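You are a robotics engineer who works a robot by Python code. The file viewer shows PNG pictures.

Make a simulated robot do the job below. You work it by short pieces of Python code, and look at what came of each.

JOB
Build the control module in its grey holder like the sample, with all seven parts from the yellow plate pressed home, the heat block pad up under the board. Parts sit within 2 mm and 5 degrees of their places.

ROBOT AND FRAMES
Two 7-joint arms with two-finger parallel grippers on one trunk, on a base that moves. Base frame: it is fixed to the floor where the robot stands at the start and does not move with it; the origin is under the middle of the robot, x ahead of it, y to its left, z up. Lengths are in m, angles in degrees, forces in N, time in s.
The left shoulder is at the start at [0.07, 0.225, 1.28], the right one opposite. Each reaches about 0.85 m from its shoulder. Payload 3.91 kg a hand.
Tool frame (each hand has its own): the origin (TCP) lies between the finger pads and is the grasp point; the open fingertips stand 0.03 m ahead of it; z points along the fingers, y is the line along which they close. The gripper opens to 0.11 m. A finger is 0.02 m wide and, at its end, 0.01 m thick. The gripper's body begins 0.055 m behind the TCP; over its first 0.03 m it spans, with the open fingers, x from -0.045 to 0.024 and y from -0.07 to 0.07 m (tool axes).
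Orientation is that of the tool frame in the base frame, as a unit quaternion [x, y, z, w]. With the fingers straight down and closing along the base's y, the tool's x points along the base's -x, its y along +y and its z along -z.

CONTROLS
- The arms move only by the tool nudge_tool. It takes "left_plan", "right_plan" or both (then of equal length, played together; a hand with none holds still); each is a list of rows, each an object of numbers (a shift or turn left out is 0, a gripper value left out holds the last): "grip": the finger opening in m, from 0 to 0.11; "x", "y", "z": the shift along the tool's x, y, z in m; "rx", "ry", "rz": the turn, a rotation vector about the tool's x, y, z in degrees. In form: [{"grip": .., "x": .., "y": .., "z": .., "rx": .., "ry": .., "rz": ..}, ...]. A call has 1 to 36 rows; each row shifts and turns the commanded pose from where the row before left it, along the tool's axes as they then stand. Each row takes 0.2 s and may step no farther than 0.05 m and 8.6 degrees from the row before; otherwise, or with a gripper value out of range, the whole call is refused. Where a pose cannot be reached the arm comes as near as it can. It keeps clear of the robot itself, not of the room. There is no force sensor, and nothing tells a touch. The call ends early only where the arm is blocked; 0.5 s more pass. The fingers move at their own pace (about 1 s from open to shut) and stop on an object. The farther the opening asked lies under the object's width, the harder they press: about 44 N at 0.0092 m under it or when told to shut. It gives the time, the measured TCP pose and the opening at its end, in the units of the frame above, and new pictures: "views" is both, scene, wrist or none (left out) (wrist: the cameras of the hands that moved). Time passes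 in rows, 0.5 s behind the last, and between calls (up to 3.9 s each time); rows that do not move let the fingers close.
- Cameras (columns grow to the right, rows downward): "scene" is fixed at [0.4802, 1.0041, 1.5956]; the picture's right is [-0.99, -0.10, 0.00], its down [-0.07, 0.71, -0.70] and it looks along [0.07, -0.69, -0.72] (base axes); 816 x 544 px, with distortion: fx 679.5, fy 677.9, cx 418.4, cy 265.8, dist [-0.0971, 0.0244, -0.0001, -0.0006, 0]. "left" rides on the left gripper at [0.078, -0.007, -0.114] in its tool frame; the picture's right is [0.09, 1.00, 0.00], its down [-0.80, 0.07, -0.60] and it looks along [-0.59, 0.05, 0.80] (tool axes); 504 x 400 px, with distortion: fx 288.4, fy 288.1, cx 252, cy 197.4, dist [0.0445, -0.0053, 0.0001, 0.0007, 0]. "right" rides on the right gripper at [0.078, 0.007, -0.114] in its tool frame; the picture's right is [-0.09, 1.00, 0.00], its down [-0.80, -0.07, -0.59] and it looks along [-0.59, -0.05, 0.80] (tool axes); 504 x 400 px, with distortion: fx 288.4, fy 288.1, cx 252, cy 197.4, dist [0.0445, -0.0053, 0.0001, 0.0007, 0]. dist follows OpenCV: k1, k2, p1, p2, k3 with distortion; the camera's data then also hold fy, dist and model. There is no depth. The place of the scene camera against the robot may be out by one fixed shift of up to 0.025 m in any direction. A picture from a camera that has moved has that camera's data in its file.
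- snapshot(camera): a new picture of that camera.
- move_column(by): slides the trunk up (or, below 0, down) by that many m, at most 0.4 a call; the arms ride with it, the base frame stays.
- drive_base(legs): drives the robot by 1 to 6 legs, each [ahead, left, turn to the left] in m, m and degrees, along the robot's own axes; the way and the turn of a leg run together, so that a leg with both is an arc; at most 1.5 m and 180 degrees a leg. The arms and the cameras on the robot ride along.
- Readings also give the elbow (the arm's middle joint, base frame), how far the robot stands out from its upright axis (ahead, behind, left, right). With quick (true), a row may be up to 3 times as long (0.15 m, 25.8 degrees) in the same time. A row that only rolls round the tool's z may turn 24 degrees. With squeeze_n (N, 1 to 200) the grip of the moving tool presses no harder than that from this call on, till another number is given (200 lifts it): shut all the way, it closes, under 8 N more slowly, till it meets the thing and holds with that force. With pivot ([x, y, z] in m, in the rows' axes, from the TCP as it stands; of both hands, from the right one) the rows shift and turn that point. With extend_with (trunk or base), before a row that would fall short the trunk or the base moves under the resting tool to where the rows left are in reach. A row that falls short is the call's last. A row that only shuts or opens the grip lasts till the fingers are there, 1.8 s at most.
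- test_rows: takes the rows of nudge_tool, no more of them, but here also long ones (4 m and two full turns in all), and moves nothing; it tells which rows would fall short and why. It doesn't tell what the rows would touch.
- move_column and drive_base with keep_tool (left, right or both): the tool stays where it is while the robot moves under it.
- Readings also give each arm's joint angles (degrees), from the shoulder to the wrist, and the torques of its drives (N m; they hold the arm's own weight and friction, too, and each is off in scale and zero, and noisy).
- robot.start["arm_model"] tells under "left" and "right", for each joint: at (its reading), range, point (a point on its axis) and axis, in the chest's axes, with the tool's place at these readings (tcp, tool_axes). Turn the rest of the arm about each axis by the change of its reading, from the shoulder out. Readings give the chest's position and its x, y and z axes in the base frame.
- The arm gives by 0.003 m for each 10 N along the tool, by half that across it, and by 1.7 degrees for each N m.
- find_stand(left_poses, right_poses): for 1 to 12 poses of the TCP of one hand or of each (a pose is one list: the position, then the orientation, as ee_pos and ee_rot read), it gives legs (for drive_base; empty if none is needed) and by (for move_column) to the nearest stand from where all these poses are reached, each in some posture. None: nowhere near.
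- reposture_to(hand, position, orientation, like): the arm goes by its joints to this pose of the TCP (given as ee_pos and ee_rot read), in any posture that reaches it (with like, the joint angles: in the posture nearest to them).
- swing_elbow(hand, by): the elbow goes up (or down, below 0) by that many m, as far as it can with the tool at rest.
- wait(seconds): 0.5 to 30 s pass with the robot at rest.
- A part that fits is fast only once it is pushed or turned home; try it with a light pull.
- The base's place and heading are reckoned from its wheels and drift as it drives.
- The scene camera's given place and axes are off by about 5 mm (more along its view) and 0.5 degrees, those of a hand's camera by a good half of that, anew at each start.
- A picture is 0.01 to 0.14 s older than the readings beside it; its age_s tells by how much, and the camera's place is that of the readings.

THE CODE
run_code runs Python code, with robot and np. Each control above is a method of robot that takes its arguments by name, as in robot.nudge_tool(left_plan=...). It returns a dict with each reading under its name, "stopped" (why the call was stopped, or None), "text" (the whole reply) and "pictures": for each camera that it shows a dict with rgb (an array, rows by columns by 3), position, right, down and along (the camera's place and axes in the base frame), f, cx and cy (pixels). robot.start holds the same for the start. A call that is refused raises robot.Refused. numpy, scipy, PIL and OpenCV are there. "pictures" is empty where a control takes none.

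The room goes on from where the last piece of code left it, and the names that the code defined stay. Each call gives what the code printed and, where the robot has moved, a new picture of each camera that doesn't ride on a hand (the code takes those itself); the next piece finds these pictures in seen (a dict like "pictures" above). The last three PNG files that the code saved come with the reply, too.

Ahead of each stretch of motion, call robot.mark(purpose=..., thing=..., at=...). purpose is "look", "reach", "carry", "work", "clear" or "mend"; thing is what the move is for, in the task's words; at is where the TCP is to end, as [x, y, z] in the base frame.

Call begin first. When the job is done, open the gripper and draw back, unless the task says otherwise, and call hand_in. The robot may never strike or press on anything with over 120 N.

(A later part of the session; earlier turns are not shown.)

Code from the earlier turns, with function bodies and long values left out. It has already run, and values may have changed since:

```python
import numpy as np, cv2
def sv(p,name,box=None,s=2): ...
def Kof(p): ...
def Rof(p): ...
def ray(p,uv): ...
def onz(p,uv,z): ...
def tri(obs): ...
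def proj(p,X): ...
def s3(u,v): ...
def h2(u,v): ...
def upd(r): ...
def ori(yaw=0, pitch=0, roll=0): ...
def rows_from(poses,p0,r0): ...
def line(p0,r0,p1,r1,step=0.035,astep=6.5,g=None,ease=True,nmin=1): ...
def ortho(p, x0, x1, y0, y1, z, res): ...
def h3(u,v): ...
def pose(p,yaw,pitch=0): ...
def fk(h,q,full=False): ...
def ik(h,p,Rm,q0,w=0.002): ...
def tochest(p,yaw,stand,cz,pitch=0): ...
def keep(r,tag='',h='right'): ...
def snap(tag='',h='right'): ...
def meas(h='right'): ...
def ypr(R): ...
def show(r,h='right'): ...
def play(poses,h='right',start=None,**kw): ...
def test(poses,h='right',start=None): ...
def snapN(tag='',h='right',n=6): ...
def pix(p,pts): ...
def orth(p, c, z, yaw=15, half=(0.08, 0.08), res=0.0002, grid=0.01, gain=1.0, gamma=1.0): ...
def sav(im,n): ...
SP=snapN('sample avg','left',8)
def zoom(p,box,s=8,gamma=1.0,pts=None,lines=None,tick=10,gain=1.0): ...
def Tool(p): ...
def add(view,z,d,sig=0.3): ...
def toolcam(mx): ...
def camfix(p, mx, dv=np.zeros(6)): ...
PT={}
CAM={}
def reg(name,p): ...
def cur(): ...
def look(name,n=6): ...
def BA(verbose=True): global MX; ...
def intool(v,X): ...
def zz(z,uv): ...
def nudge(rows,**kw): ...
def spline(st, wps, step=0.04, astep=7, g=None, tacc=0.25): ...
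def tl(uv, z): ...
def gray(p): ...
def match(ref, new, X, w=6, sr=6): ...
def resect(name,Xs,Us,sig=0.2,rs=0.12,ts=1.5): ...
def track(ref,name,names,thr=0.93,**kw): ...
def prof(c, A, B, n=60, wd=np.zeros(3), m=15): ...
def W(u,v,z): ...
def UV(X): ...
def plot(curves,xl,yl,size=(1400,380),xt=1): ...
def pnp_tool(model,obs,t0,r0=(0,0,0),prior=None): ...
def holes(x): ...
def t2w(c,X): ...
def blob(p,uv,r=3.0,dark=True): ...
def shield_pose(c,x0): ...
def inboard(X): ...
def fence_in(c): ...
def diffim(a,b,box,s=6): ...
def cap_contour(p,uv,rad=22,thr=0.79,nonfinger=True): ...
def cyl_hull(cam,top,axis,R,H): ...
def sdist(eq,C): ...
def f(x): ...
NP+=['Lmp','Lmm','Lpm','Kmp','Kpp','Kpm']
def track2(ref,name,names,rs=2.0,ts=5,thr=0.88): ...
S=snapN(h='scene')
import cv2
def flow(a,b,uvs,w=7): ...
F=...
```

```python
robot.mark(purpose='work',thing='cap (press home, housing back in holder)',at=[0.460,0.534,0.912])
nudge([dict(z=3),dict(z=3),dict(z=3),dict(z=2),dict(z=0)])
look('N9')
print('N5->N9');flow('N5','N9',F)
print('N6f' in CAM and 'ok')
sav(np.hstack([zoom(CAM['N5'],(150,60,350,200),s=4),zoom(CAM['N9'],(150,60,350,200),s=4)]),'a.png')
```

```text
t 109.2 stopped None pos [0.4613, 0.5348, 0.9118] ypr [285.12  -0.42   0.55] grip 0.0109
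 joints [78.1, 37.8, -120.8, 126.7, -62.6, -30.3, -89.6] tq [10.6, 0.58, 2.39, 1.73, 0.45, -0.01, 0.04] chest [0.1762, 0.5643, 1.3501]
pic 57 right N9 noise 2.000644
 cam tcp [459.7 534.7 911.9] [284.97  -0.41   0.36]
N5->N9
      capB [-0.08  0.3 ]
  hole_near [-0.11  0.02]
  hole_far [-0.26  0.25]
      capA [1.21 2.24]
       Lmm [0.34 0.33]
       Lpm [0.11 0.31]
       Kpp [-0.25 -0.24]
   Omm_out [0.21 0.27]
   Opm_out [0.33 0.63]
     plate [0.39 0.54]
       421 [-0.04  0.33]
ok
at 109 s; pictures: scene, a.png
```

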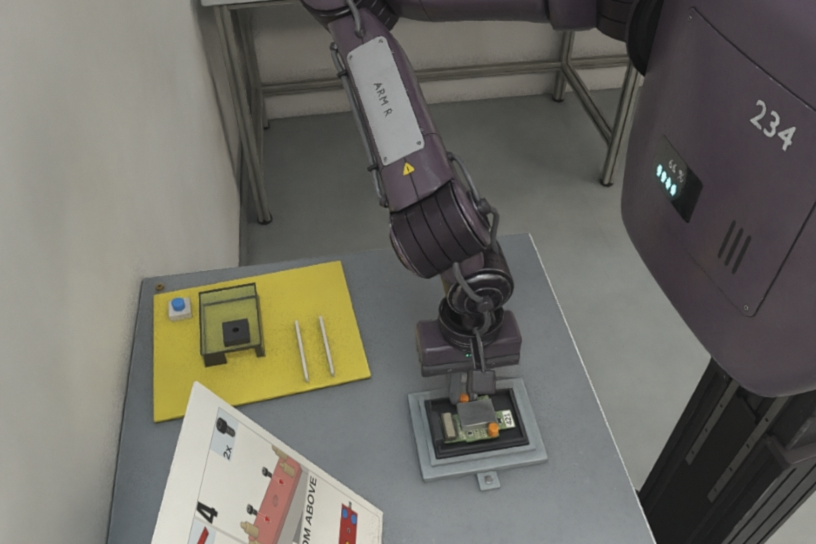

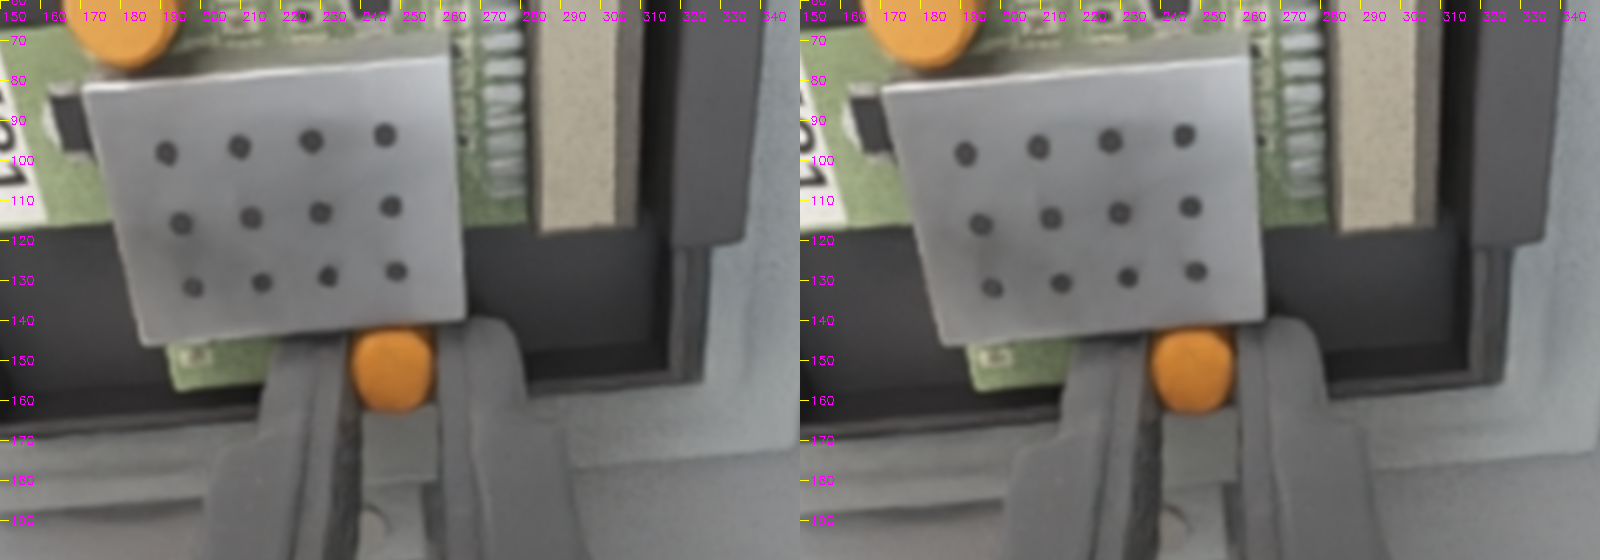

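```python
S=snapN(h='scene',n=12)
SC=dict(CAM['SA']);SC['rgb']=S['rgb']
sav(zoom(SC,(150,270,290,380),s=9,gamma=0.8),'a.png')
print(type(SP), SP.keys() if isinstance(SP,dict) else None)
sv(SP,'b.png',s=2)
print({k:np.round(v*1e3,1) for k,v in PT.items()})
```

```text
<class 'dict'> dict_keys(['position', 'right', 'down', 'along', 'f', 'cx', 'cy', 'fy', 'dist', 'model', 'age_s', 'rgb', 'tcp', 'q', 'grip', 'tag', 'h'])
{'Kmp': array([479.2, 599.9, 888.6]), 'Kpm': array([497.5, 566.4, 888.8]), 'Kpp': array([487.6, 602. , 889.1]), 'Omm': array([397.2, 507.1, 866.6]), 'Omp': array([376.2, 585.9, 866.5]), 'Opm': array([507.2, 536.4, 866.6]), 'Opp': array([485.8, 615.8, 866.7]), 'Pmm': array([384.5, 484.7, 858.8]), 'Pmp': array([354.3, 598.2, 858.9]), 'Ppm': array([529.6, 523.8, 858.9]), 'Ppp': array([498.6, 637.7, 858.8]), 'Y1': array([581. , 496.9, 852.9]), 'Y2': array([843.3, 594.3, 852.8]), 'baseA': array([421.7, 580.2, 874.3]), 'baseB': array([458.4, 541.1, 874.3]), 'bh1': array([704.2, 419.3, 864.9]), 'bh2': array([664.6, 383.7, 862.4]), 'cap1': array([627.2, 416.7, 867.8]), 'cap2': array([752.7, 525.1, 867.9]), 'chip': array([691. , 399.3, 863.8]), 'lab1': array([671.3, 440.9, 869.4]), 'lab2': array([693.9, 446.3, 868.3]), 'pdmm': array([711.5, 496.4, 865. ]), 'pdmp': array([699.6, 515.2, 865.2]), 'pdpm': array([735. , 511.6, 865.2]), 'pdpp': array([723.1, 530.2, 865.1]), 'pinA': array([421.5, 579.3, 883.1]), 'pinB': array([458.3, 540.9, 883.1]), 'rail1': array([629.2, 504.1, 862.5]), 'rail2': array([661. , 516.3, 862.5]), 'shmm': array([785.8, 518.2, 866.5]), 'shpm': array([818.3, 520.4, 866.6]), 'shpp': array([815.3, 562.2, 866.3]), 'sock': array([763.3, 442.2, 896.4]), 'qmm': array([426.4, 542.1, 866.1]), 'qmp': array([418.8, 570.1, 866.1]), 'qpm': array([460.8, 550.9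, 866.1]), 'qpp': array([453.2, 579. , 866.1]), 'bmm': array([660.3, 376.2, 861. ]), 'bmp': array([650.9, 414.7, 866.4]), 'bpm': array([717. , 389.4, 860.4]), 'bpp': array([708.2, 427.7, 865.5]), 'c1': array([706.8, 392.7, 862.2]), 'c2': array([665.2, 406.1, 865.9]), 'c3': array([687.6, 427.7, 867.7]), 'cmm': array([687.3, 358.8, 867.4]), 'cmp': array([685.2, 367.6, 867.8]), 'cpm': array([717.9, 366. , 867.2]), 'cpp': array([716. , 375. , 867.1]), 'Lmm': array([402.2, 515.1, 873.9]), 'Lmp': array([384.6, 580.9, 874.2]), 'Lpm': array([498.8, 541.3, 874.1]), 'Lpp': array([481. , 606.9, 873.9]), 'fmm': array([674.8, 377.8, 865.2]), 'fmp': array([666.5, 415.1, 869.8]), 'fpm': array([702.2, 384.4, 863.2]), 'fpp': array([693.9, 422.2, 868.5]), 's00': array([791.8, 552.4, 866.6]), 's01': array([800.3, 553.1, 866.7]), 's02': array([808.6, 553.5, 866.7]), 's10': array([792.3, 543.9, 866.7]), 's11': array([800.8, 544.4, 866.6]), 's12': array([809.1, 544.9, 866.6]), 's20': array([792.8, 535.3, 866.7]), 's21': array([801.4, 535.9, 866.6]), 's22': array([809.6, 536.4, 866.6]), 's30': array([793.4, 526.6, 866.5]), 's31': array([802. , 527.2, 866.7]), 's32': array([810.1, 527.8, 866.7]), 'shmp': array([782.9, 560.1, 866.4]), 'm1': array([456.9, 589.4, 877.7]), 'm2': array([459.6, 579.1, 877.7]), 'm3': array([462.3, 569. , 877.7]), 'm4': array([441.7, 580.2, 877.7]), 'm5': array([446.4, 537. , 877.7]), 'wbmm': array([467.6, 537.5, 877.2]), 'wbpm': array([452.1, 593.9, 877.2]), 'wlab2': array([395.4, 568.6, 877.2]), 'wlab1': array([401.6, 545.7, 877.2]), 'wbmp': array([429.1, 528.5, 877.2]), 'wbh2': array([459.2, 541.5, 877.2]), 'wbh1': array([422.7, 580. , 877.2]), 'wc1': array([449.2, 583.4, 878. ]), 'wcpm': array([474.1, 595.1, 886.3]), 'wcmm': array([482.3, 564.9, 886.3]), 'wcmp': array([474.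 , 562.5, 886.3]), 'wcpp': array([465.5, 592.8, 886.3]), 'a1': array([413.4, 584.2, 877.2]), 'a2': array([451.6, 594.3, 877.2]), 'a3': array([448.1, 583.7, 878. ]), 'a4': array([456. , 590. , 877.7]), 'a5': array([465. , 593.7, 886.3]), 'a6': array([473.8, 595.4, 886.3]), 'a7': array([473.1, 562.9, 886.3]), 'a8': array([481.9, 564.8, 886.3]), 'a9': array([395.1, 569.8, 877.2]), 'a10': array([476.8, 598.7, 877.2]), 'a11': array([458.1, 580.9, 887.4]), 'a12': array([452.5, 570.9, 887.4]), 'a13': array([454.6, 562.7, 887.4]), 'n0': array([451.6, 594.1, 877.2]), 'n1': array([395.1, 569.1, 877.2]), 'n2': array([401.4, 546.1, 877.2]), 'n3': array([428.6, 527.2, 877.2]), 'n4': array([448.1, 583.4, 878. ]), 'n5': array([456.2, 589.7, 877.7]), 'n6': array([432.5, 581.5, 877.7]), 'n7': array([441. , 580.2, 877.7]), 'n8': array([473.6, 595.1, 886.3]), 'n9': array([464.9, 593.2, 886.3]), 'n10': array([473. , 562.6, 886.3]), 'n11': array([481.8, 564.6, 886.3]), 'n12': array([427.1, 564.7, 887.4]), 'n13': array([452.1, 571.1, 887.4]), 'n14': array([431.3, 548.4, 887.4]), 'n15': array([456.3, 554.8, 887.4]), 'n16': array([437.5, 558.6, 887.4]), 'n17': array([445.9, 560.7, 887.4]), 'o1': array([384.2, 485.3, 859. ]), 'o2': array([529.4, 524. , 859. ])}
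at 109 s; pictures: a.png, b.png
```

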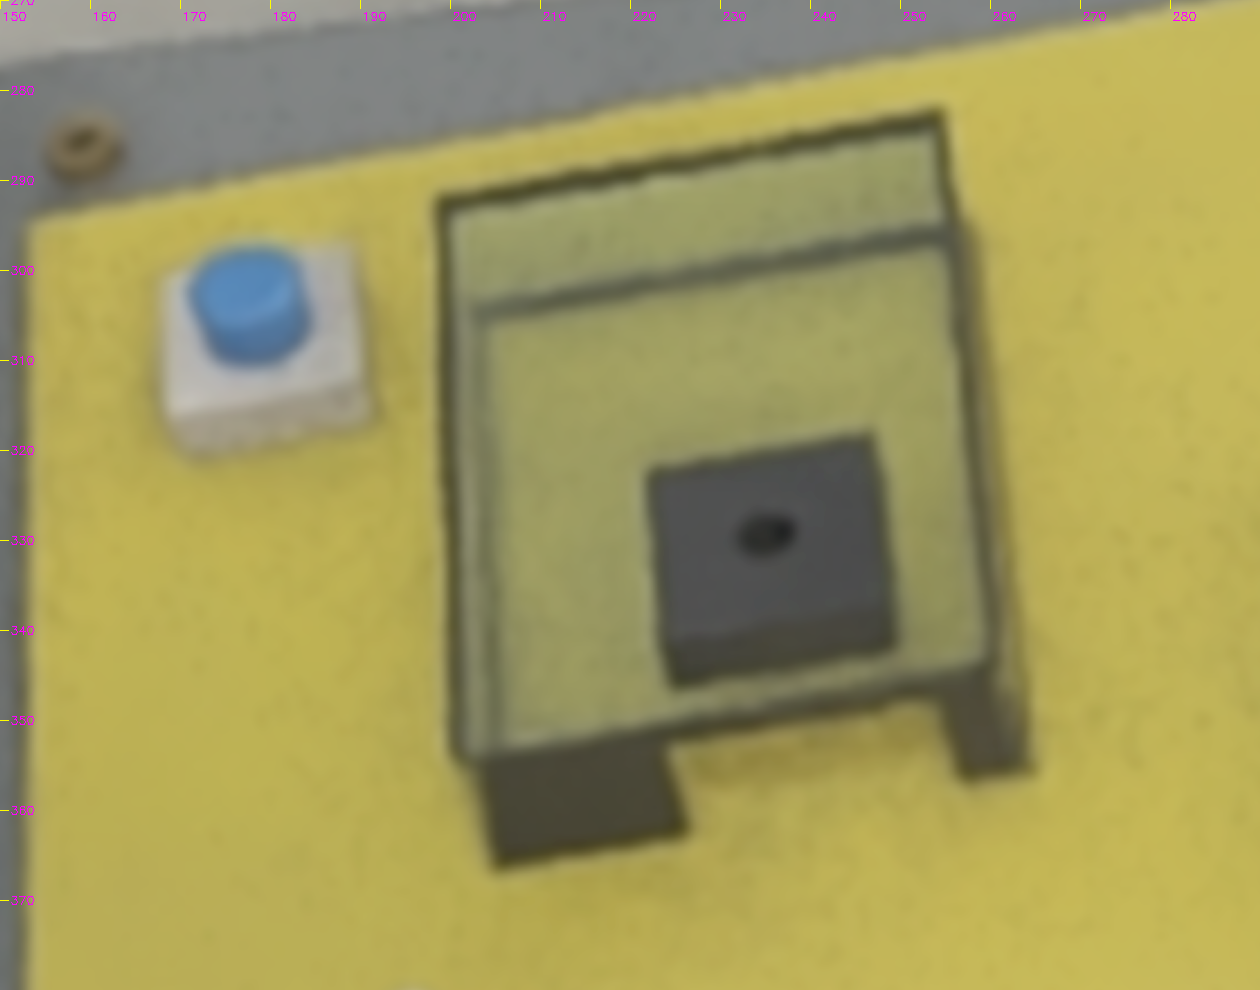

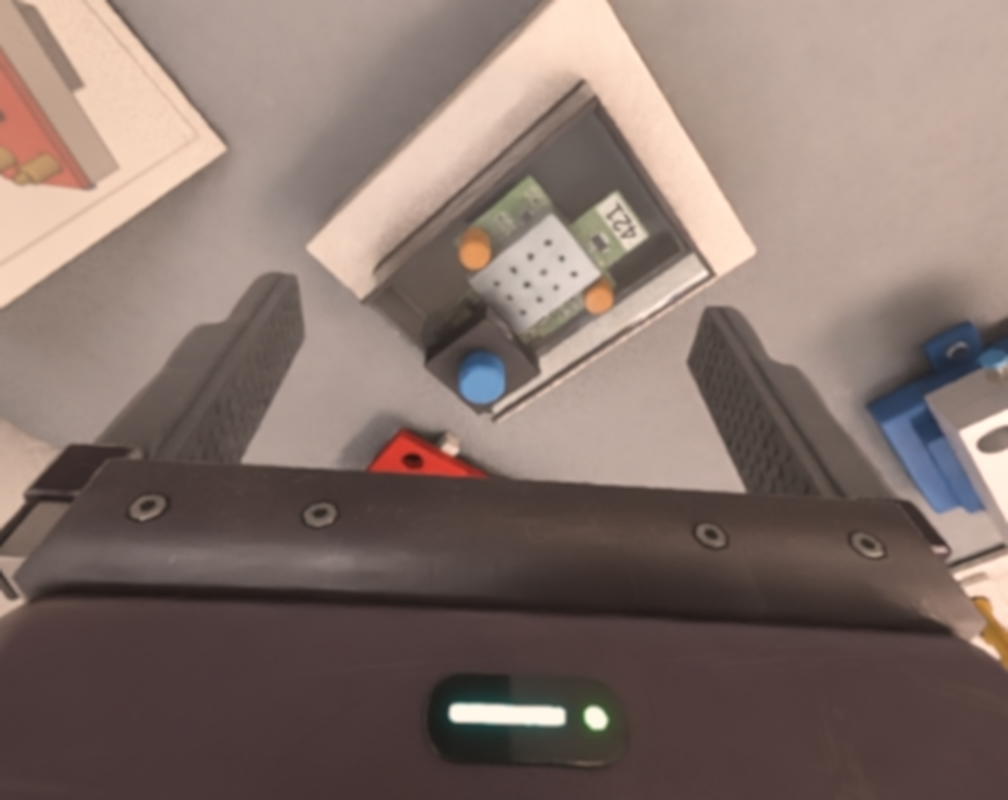

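```python
Z=(150,270,9)
def pr(n,uv,z): 
    X=onz(SC,zz(Z,uv),z*1e-3)*1e3; print('%8s'%n,np.round(X,1)); return X
b1=pr('bot+x',(495,872),855);b2=pr('bot-x',(1035,775),855);b3=pr('notch',(690,835),855);b4=pr('notch2',(960,782),855)
print(np.linalg.norm(b1-b2),np.degrees(np.arctan2(*(b1-b2)[1::-1])))
for zt in [881,883,885,887]:
    print(zt)
    t1=pr('far+x',(436,197),zt);t2=pr('far-x',(946,107),zt);t3=pr('near-x',(1000,672),zt);t4=pr('near+x',(450,762),zt)
    print(np.linalg.norm(t1-t2),np.linalg.norm(t3-t4),np.linalg.norm(t1-t4),np.linalg.norm(t2-t3),np.degrees(np.arctan2(*(t1-t2)[1::-1])),np.degrees(np.arctan2(*(t4-t1)[1::-1])),np.degrees(np.arctan2(*(t3-t2)[1::-1])),(t1+t2+t3+t4)/4)
pr('hole',(766,535),896)
pr('sb1',(170,418),868);pr('sb2',(365,385),868);pr('sb1b',(185,462),855);pr('sb2b',(380,425),855)
pr('btn',(245,283),880)
```

```text
bot+x [802.  507.3 855. ]
   bot-x [726.2 481.4 855. ]
   notch [774.9 497.6 855. ]
  notch2 [737.1 483.9 855. ]
80.05269323156355 18.84829573765912
881
   far+x [839.7 399.8 881. ]
   far-x [764. 373. 881.]
  near-x [727. 482. 881.]
  near+x [802.9 506.4 881. ]
80.29682078861946 79.74756367829666 112.74619703298512 115.12714659936536 19.53980797825283 109.04694599415228 108.76617154478731 [783.3913 440.2885 881.    ]
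883
   far+x [838.7 401.5 883. ]
   far-x [763.2 374.7 883. ]
  near-x [726.3 483.4 883. ]
  near+x [802.  507.8 883. ]
80.0716301921828 79.52391346085706 112.4300029034234 114.8042751512289 19.539807978252753 109.0469459941523 108.76617154478734 [782.5148 441.8564 883.    ]
885
   far+x [837.6 403.2 885. ]
   far-x [762.4 376.5 885. ]
  near-x [725.5 484.9 885. ]
  near+x [801.  509.2 885. ]
79.84643959574602 79.30026324341746 112.11380877386168 114.48140370309247 19.539807978252707 109.0469459941523 108.76617154478741 [781.6383 443.4243 885.    ]
887
   far+x [836.6 404.9 887. ]
   far-x [761.5 378.2 887. ]
  near-x [724.8 486.3 887. ]
  near+x [800.1 510.5 887. ]
79.6212489993093 79.07661302597764 111.79761464430001 114.15853225495613 19.539807978252735 109.0469459941523 108.76617154478735 [780.7617 444.9922 887.    ]
    hole [762.2 471.9 896. ]
     sb1 [873.7 437.9 868. ]
     sb2 [845.1 428.2 868. ]
    sb1b [875.4 436.3 855. ]
    sb2b [846.8 425.7 855. ]
     btn [864.6 419.5 880. ]
at 109 s; pictures: none, as the robot has not moved
```

```python
robot.mark(purpose='clear',thing='cap',at=[0.460,0.534,0.94])
nudge([dict(z=-3.5),dict(z=-3),dict(grip=20),dict(z=-5),dict(z=-10),dict(z=-15)])
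look('N10')
st=cur()
CC=np.array([0.7828,0.4415,0.0])
hov=CC+[0,0,0.950]
P=spline(st,[(st[0]+[0.0,0,0.05],ori(285),285),(hov+[-0.02,0.005,0.04],ori(289),289),(hov,ori(289),289)],g=0.102)
print(len(P)); print(test(P+line(hov,ori(289),CC+[0,0,0.895],ori(289),g=0.102),start=st))
sv(CAM['N10'],'a.png',s=2)
```

```text
t 111.2 stopped None pos [0.4617, 0.5333, 0.9426] ypr [285.02   0.11   0.23] grip 0.0199
 joints [81.7, 38.2, -118.1, 131.1, -68.1, -26.7, -84.3] tq [14.11, -0.08, 5.65, 4.12, -0.06, -0.07, 0.06] chest [0.1783, 0.5658, 1.3494]
pic 58 right N10 noise 1.9369636
 cam tcp [461.9 533.2 941.6] [285.02   0.18   0.21]
13
every row is in reach
True
at 111 s; pictures: scene, a.png
```

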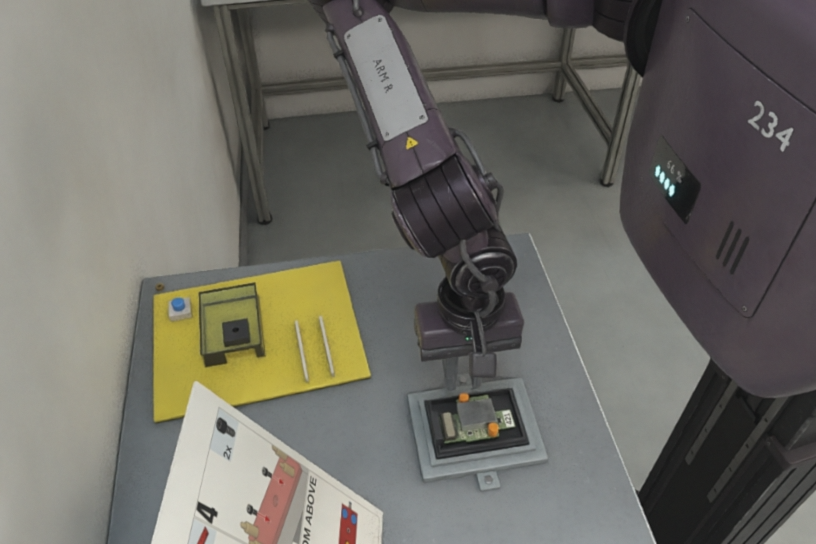

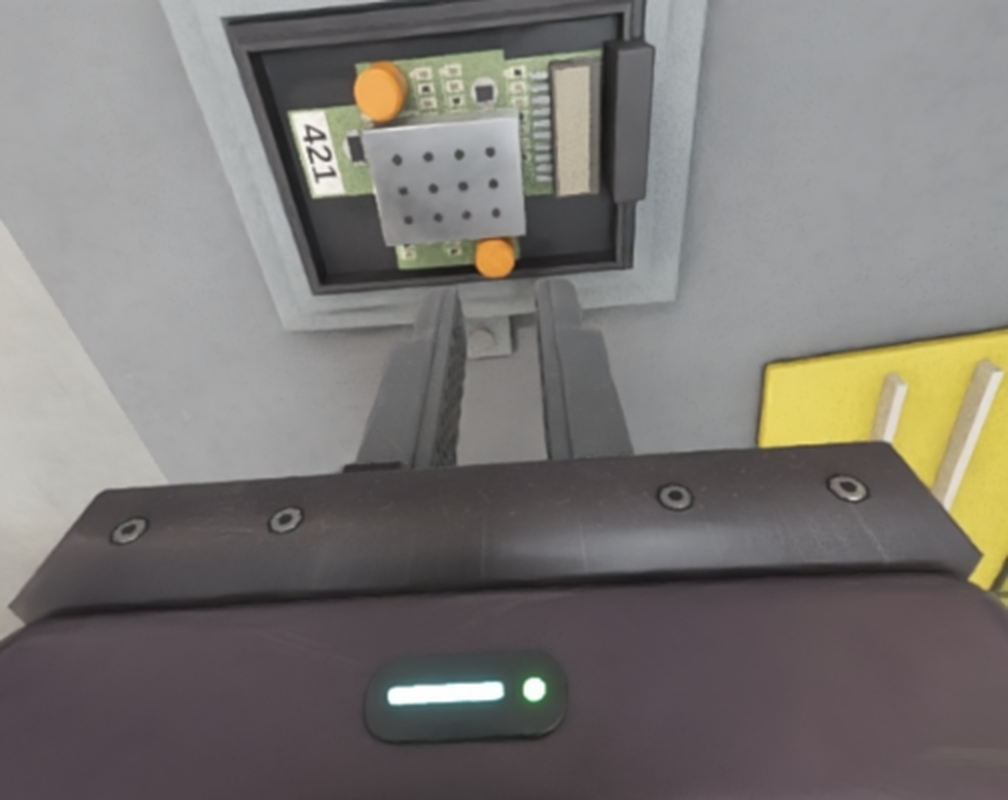

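```python
print(NP)
c=track('N1','N10',NP,thr=0.85)
def circ(X,r,n=60): 
    a=np.linspace(0,2*np.pi,n); return np.array(X)+r*np.c_[np.cos(a),np.sin(a),0*a]
L=[]
for n in ['pinA','pinB']:
    for z in [0.8885]:
        X=PT[n].copy();X[2]=z
        L.append(np.array(pix(c,circ(X,0.0062))).T)
sav(zoom(c,(140,10,340,160),s=6,lines=L),'a.png')
```

```text
['n0', 'n1', 'n2', 'n3', 'n4', 'n5', 'n6', 'n7', 'n8', 'n9', 'n10', 'n11', 'n12', 'n13', 'n14', 'n15', 'n16', 'n17', 'Lmp', 'Lmm', 'Lpm', 'Kmp', 'Kpp', 'Kpm']
 N10 tcp [460.95 534.93 941.78] [284.97   0.21   0.15] n 24 rms 0.20
at 111 s; pictures: a.png
```

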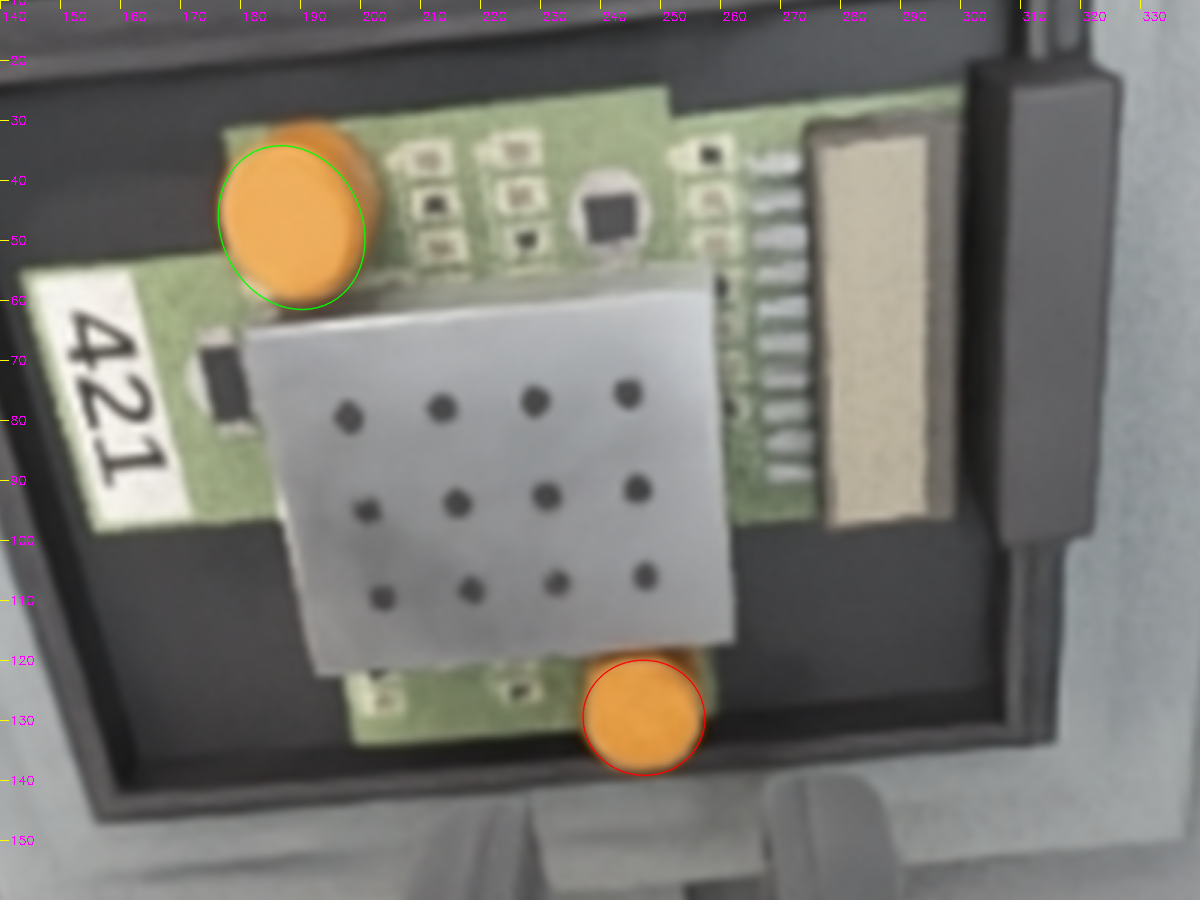

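```python
robot.mark(purpose='reach',thing='cover',at=[0.783,0.4415,0.895])
st=cur()
P=spline(st,[(st[0]+[0.01,0,0.04],ori(285),285),(hov+[-0.02,0.005,0.035],ori(289),289),(hov,ori(289),289)],g=0.102)
play(P,start=st)
look('Q1')
sv(CAM['Q1'],'a.png',s=3)
```

```text
t 114.4 stopped None pos [0.7805, 0.4416, 0.9472] ypr [288.64  -0.28  -0.2 ] grip 0.1021
 joints [90.5, 48.5, -118.2, 79.5, -62.6, 5.6, -145.2] tq [22.38, 0.3, 7.56, -1.09, 0.12, -0.15, 0.09] chest [0.179, 0.5647, 1.3499]
pic 59 right Q1 noise 2.4615119
 cam tcp [779.4 440.9 947.7] [288.72  -0.35  -0.36]
at 114 s; pictures: scene, a.png
```

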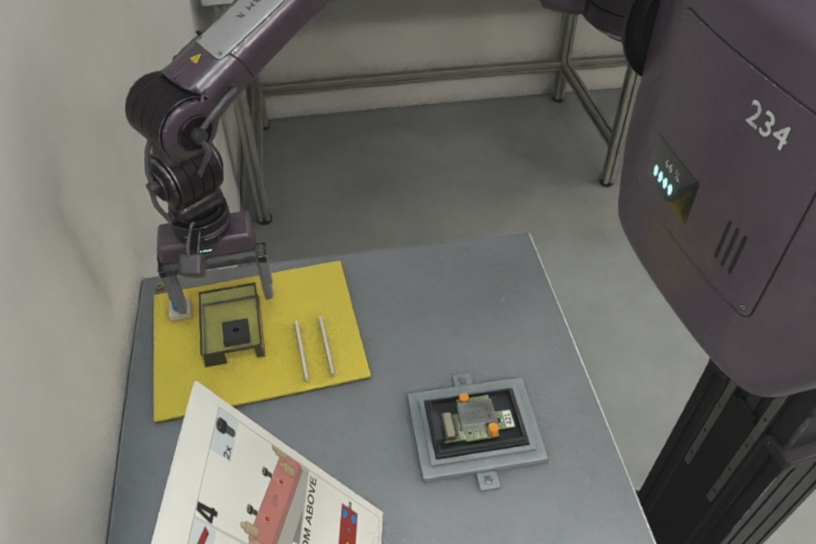

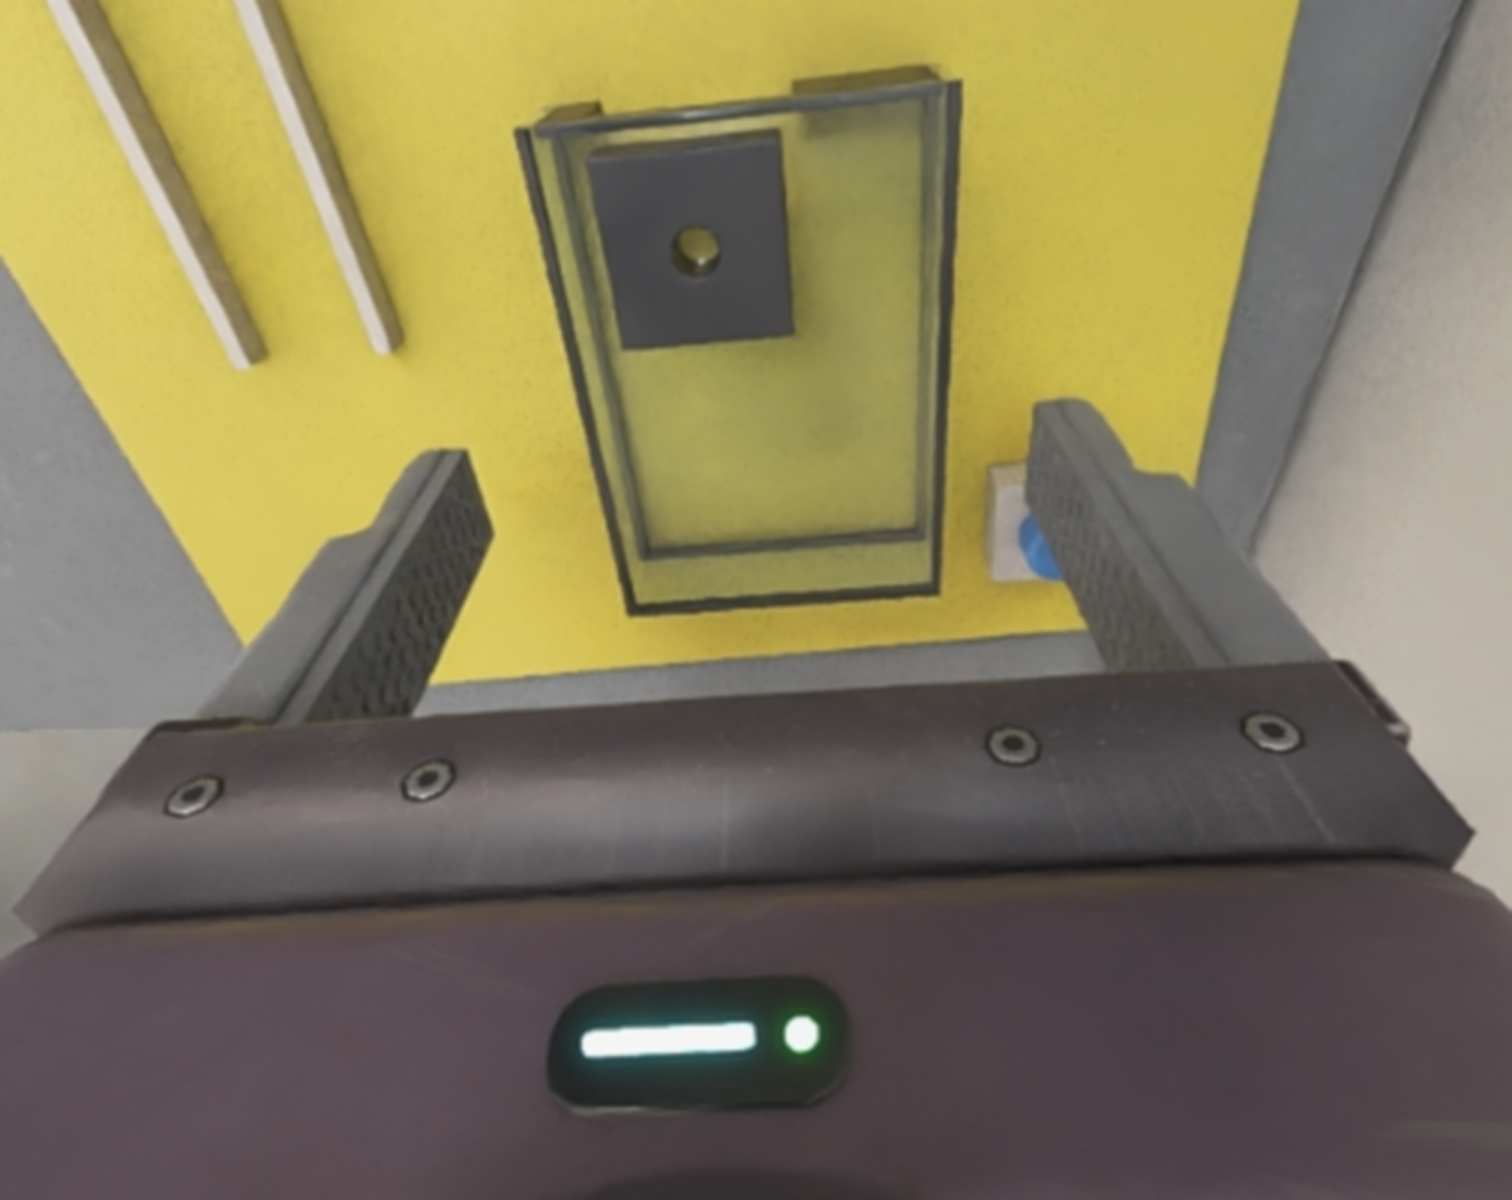

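```python
sav(zoom(CAM['Q1'],(160,10,335,125),s=8,gamma=0.75),'a.png')
sav(zoom(CAM['Q1'],(190,130,365,220),s=8,gamma=0.75),'b.png')
```

```text
at 114 s; pictures: a.png, b.png
```

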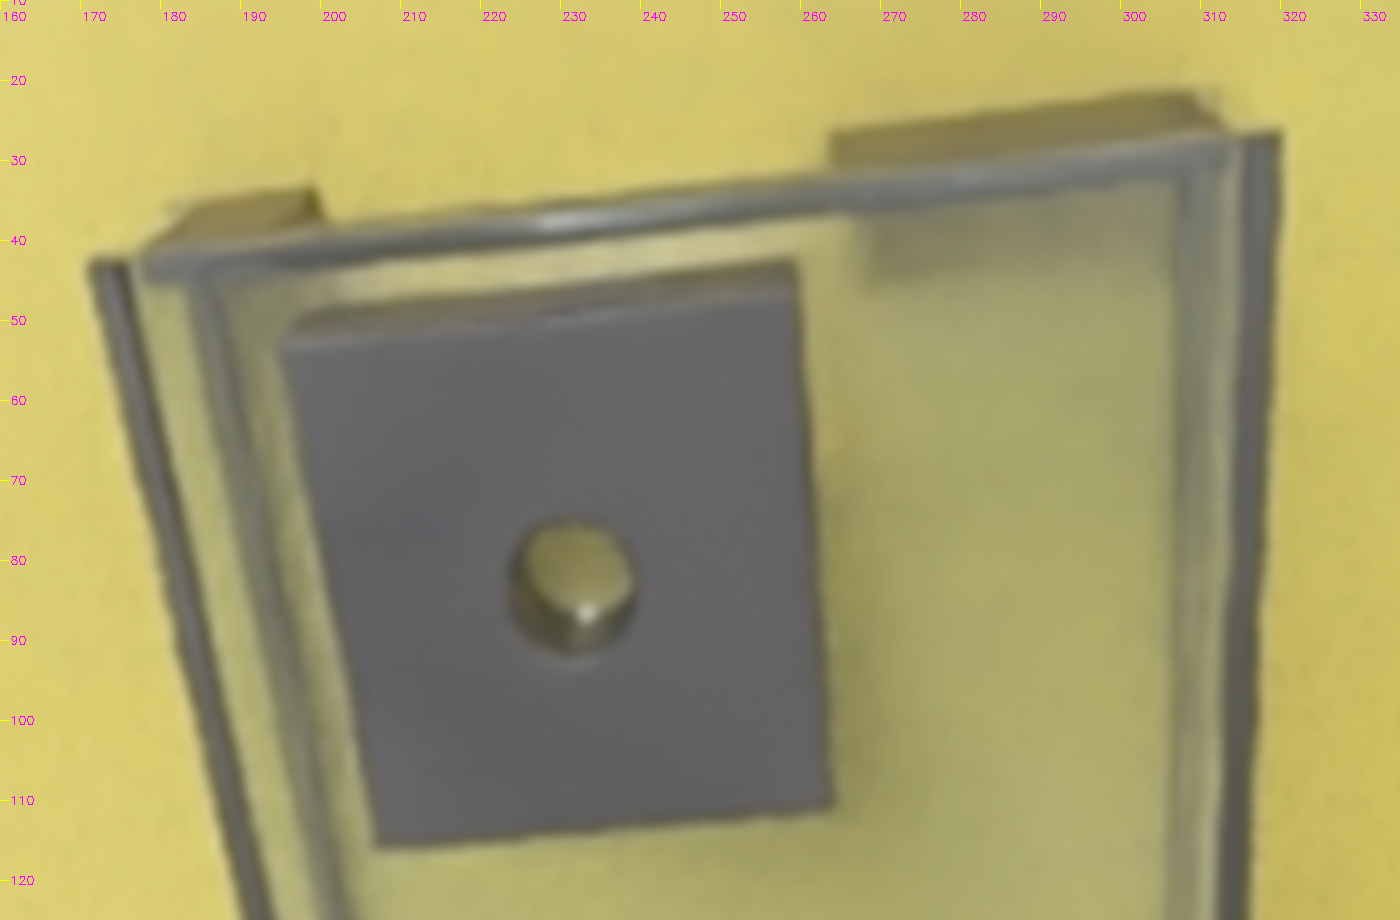

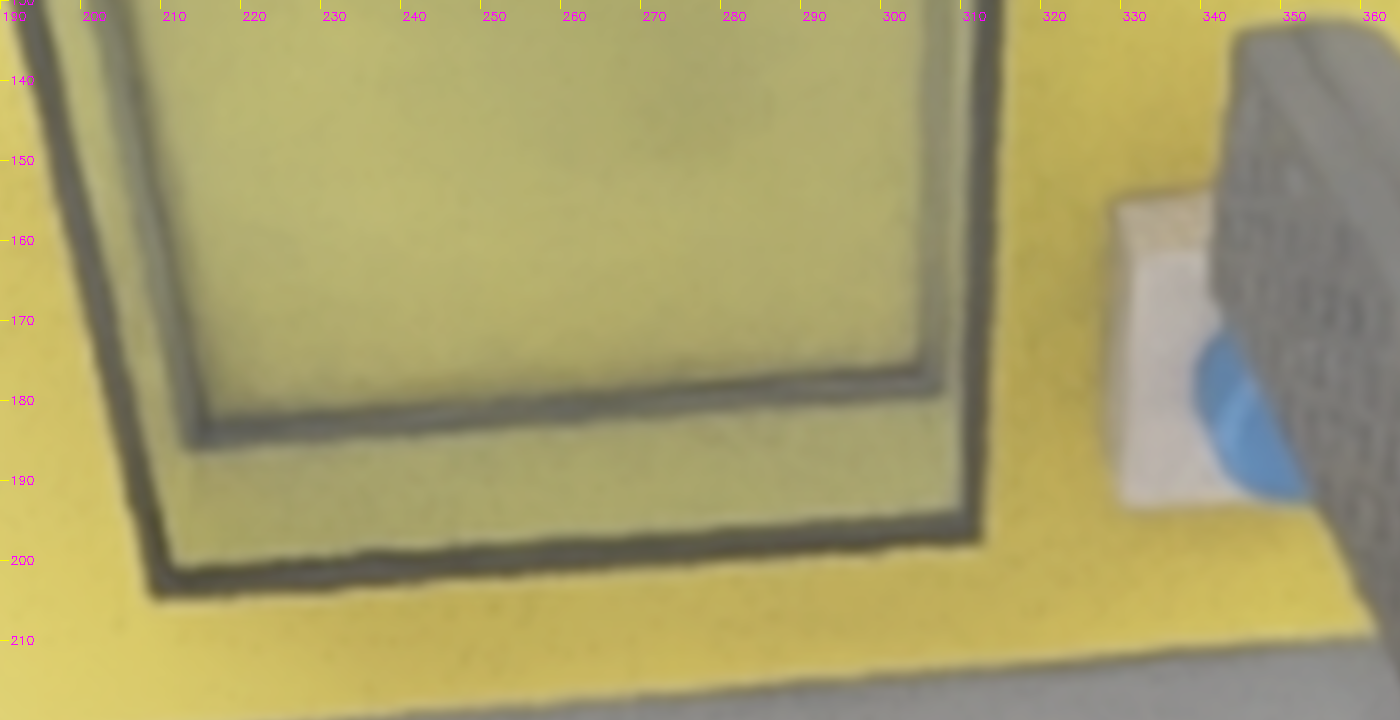

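```python
ZA=(160,10,8);ZB=(190,130,8);ZS=(150,270,9)
FQ={'tnL':zz(ZA,(88,259)),'tnR':zz(ZA,(1283,130)),'nbL':zz(ZA,(316,186)),'nbR':zz(ZA,(829,132)),
'snL':zz(ZA,(279,350)),'snR':zz(ZA,(797,290)),'sfL':zz(ZA,(374,851)),'sfR':zz(ZA,(836,808)),'hole':zz(ZA,(573,590)),
'tfL':zz(ZB,(150,601)),'tfR':zz(ZB,(984,545)),'bfL':zz(ZB,(186,452)),'bfR':zz(ZB,(945,396))}
FS={'tfR':(436,197),'tfL':(946,107),'tnL':(1000,672),'tnR':(450,762),'sfR':(645,468),'sfL':(875,430),'snL':(893,600),'snR':(662,642),'hole':(766,535),'nbR':(690,835),'nbL':(960,782),'bfR':(470,303),'bfL':(965,222)}
T={}
for n in FS:
    X,e=tri([(CAM['Q1'],FQ[n]),(SC,zz(ZS,FS[n]))]);T[n]=X*1e3;print(n,np.round(X*1e3,1),np.round(np.array(e)*1e3,1))
for zt in [881,883,885]:
    t={n:onz(CAM['Q1'],FQ[n],zt*1e-3)*1e3 for n in ['tnL','tnR','tfL','tfR']}
    d=lambda a,b:(round(np.linalg.norm(t[a]-t[b]),1),round(np.degrees(np.arctan2(*(t[b]-t[a])[1::-1])),1))
    print(zt,d('tnL','tnR'),d('tfL','tfR'),d('tfL','tnL'),d('tfR','tnR'),np.round(sum(t.values())/4,1))
t={n:onz(CAM['Q1'],FQ[n],0.855)*1e3 for n in ['nbL','nbR','bfL','bfR']};print(t,d('nbL','nbR'),d('bfL','bfR'))
```

```text
tfR [839.9 398.7 879.9] [0.4 0.4]
tfL [761.8 377.5 886.5] [0.2 0.2]
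tnL [725.8 481.9 882.4] [1.2 1.2]
tnR [801.7 507.5 882.7] [0.4 0.4]
sfR [783.1 461.9 896.8] [0.3 0.3]
sfL [751.1 450.7 896.4] [0.4 0.4]
snL [740.3 481.6 896. ] [0.1 0.1]
snR [771.7 492.8 896.2] [0. 0.]
hole [761.7 472.  896.6] [0.4 0.4]
nbR [774.  498.1 856. ] [0.5 0.5]
nbL [736.3 485.2 857. ] [0.2 0.2]
bfR [838.5 401.5 857.7] [0.6 0.6]
bfL [762.5 378.6 861.2] [0.9 0.9]
881 (np.float64(81.4), np.float64(19.0)) (np.float64(81.7), np.float64(18.9)) (np.float64(114.0), np.float64(109.0)) (np.float64(114.3), np.float64(109.1)) [781.8 440.  881. ]
883 (np.float64(80.5), np.float64(19.0)) (np.float64(80.8), np.float64(18.9)) (np.float64(112.7), np.float64(109.0)) (np.float64(113.0), np.float64(109.1)) [781.6 440.9 883. ]
885 (np.float64(79.6), np.float64(19.0)) (np.float64(79.9), np.float64(18.9)) (np.float64(111.5), np.float64(109.0)) (np.float64(111.7), np.float64(109.1)) [781.4 441.7 885. ]
{'nbL': array([735.9133, 484.7494, 855.    ]), 'nbR': array([773.586 , 497.6845, 855.    ]), 'bfL': array([762.1874, 373.2035, 855.    ]), 'bfR': array([838.9502, 399.6763, 855.    ])} (np.float64(39.8), np.float64(19.0)) (np.float64(81.2), np.float64(19.0))
at 114 s; pictures: none, as the robot has not moved
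```

```python
st=cur()
G=np.array([0.7816,0.4409,0.8925])
robot.mark(purpose='reach',thing='cover',at=G.tolist())
play(line(st[0],st[1],G,ori(289.0),step=0.018),start=st)
look('Q2')
sv(CAM['Q2'],'a.png',s=3)
```

```text
t 115.5 stopped None pos [0.7829, 0.4424, 0.8944] ypr [289.22  -0.13   0.19] grip 0.1021
 joints [83.7, 44.7, -119.1, 73.0, -56.0, 5.0, -146.9] tq [21.46, 0.97, 6.6, -1.13, 0.1, -0.15, 0.05] chest [0.1794, 0.5648, 1.35]
pic 60 right Q2 noise 3.354168
 cam tcp [783.  440.5 894.2] [289.16  -0.23   0.11]
at 116 s; pictures: scene, a.png
```

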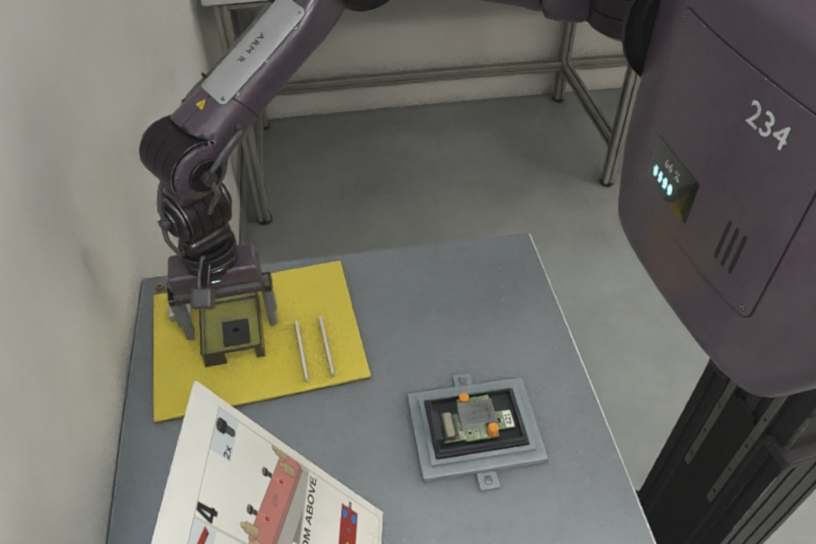

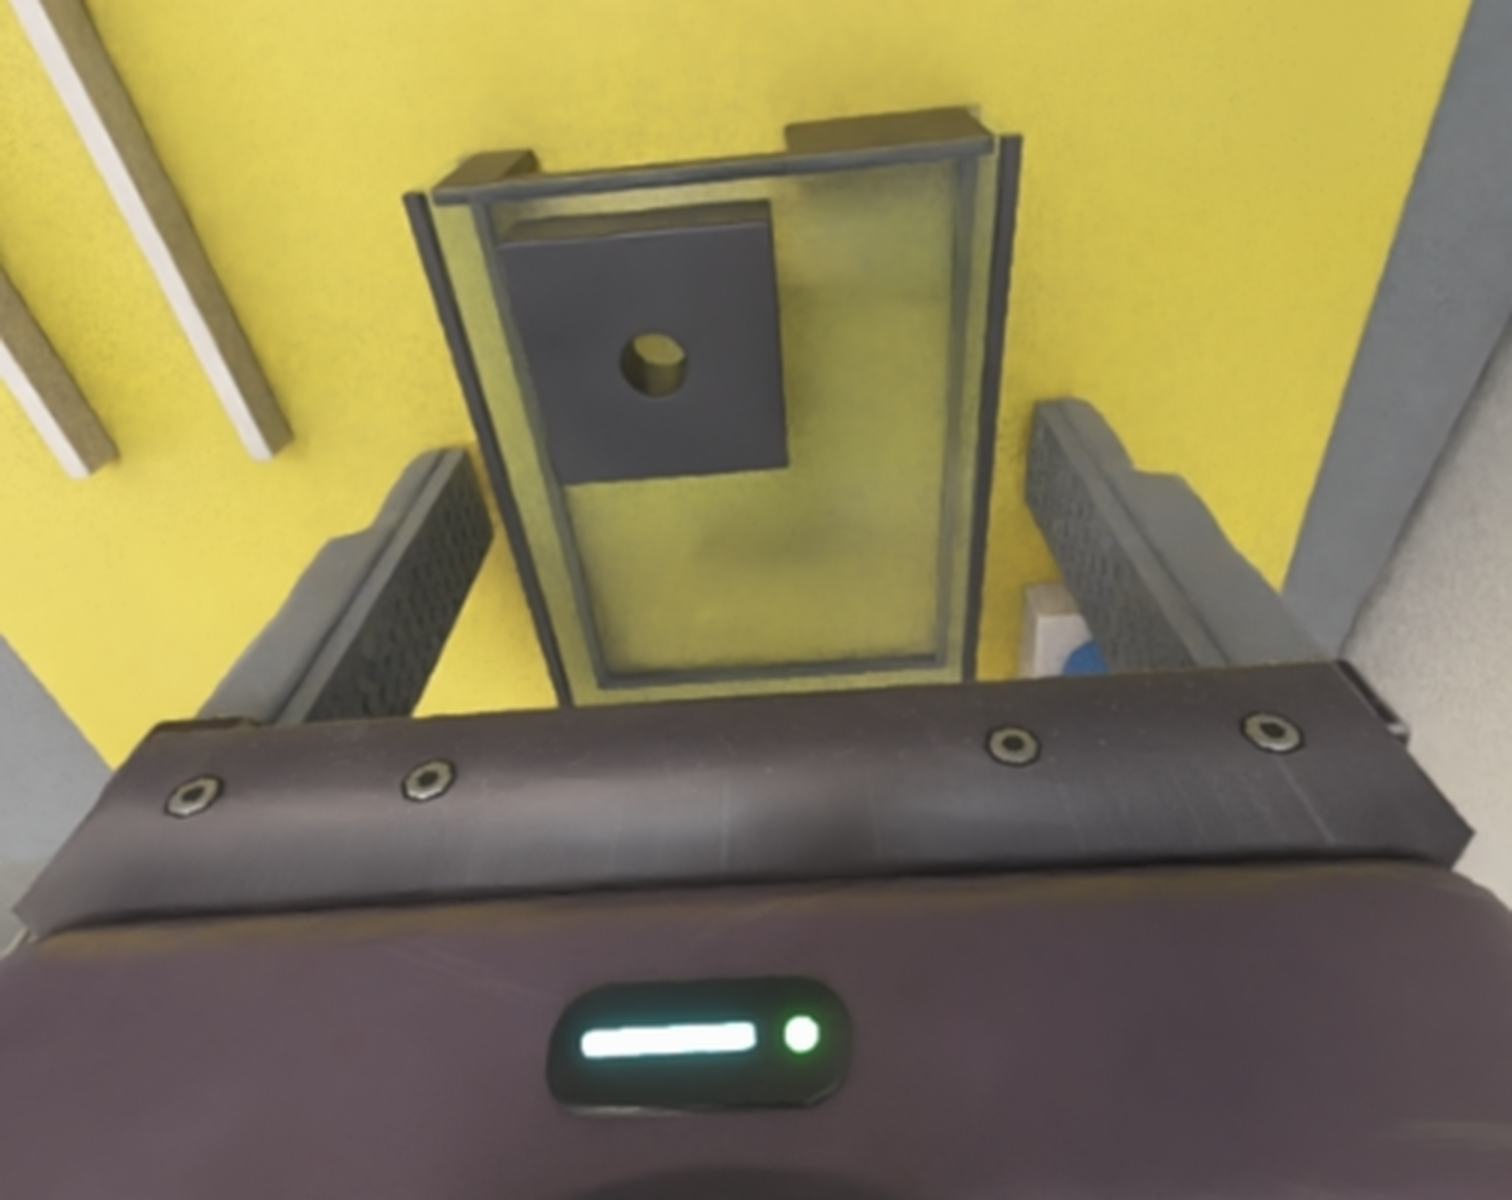

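```python
nudge([dict(grip=68)],squeeze_n=38)
look('Q3')
sav(zoom(CAM['Q3'],(125,25,350,170),s=7,gamma=0.7),'a.png')
sav(zoom(CAM['Q3'],(125,130,380,245),s=6,gamma=0.7),'b.png')
```

```text
t 116.9 stopped None pos [0.7826, 0.4421, 0.8945] ypr [289.22   0.03   0.16] grip 0.0791
 joints [83.7, 44.7, -119.2, 73.1, -56.1, 4.7, -146.8] tq [22.21, 0.36, 6.75, -1.94, -0.12, -0.02, 0.03] chest [0.1791, 0.5646, 1.3499]
pic 61 right Q3 noise 1.6518313
 cam tcp [781.7 441.  892.8] [289.13   0.08   0.19]
at 117 s; pictures: scene, a.png, b.png
```

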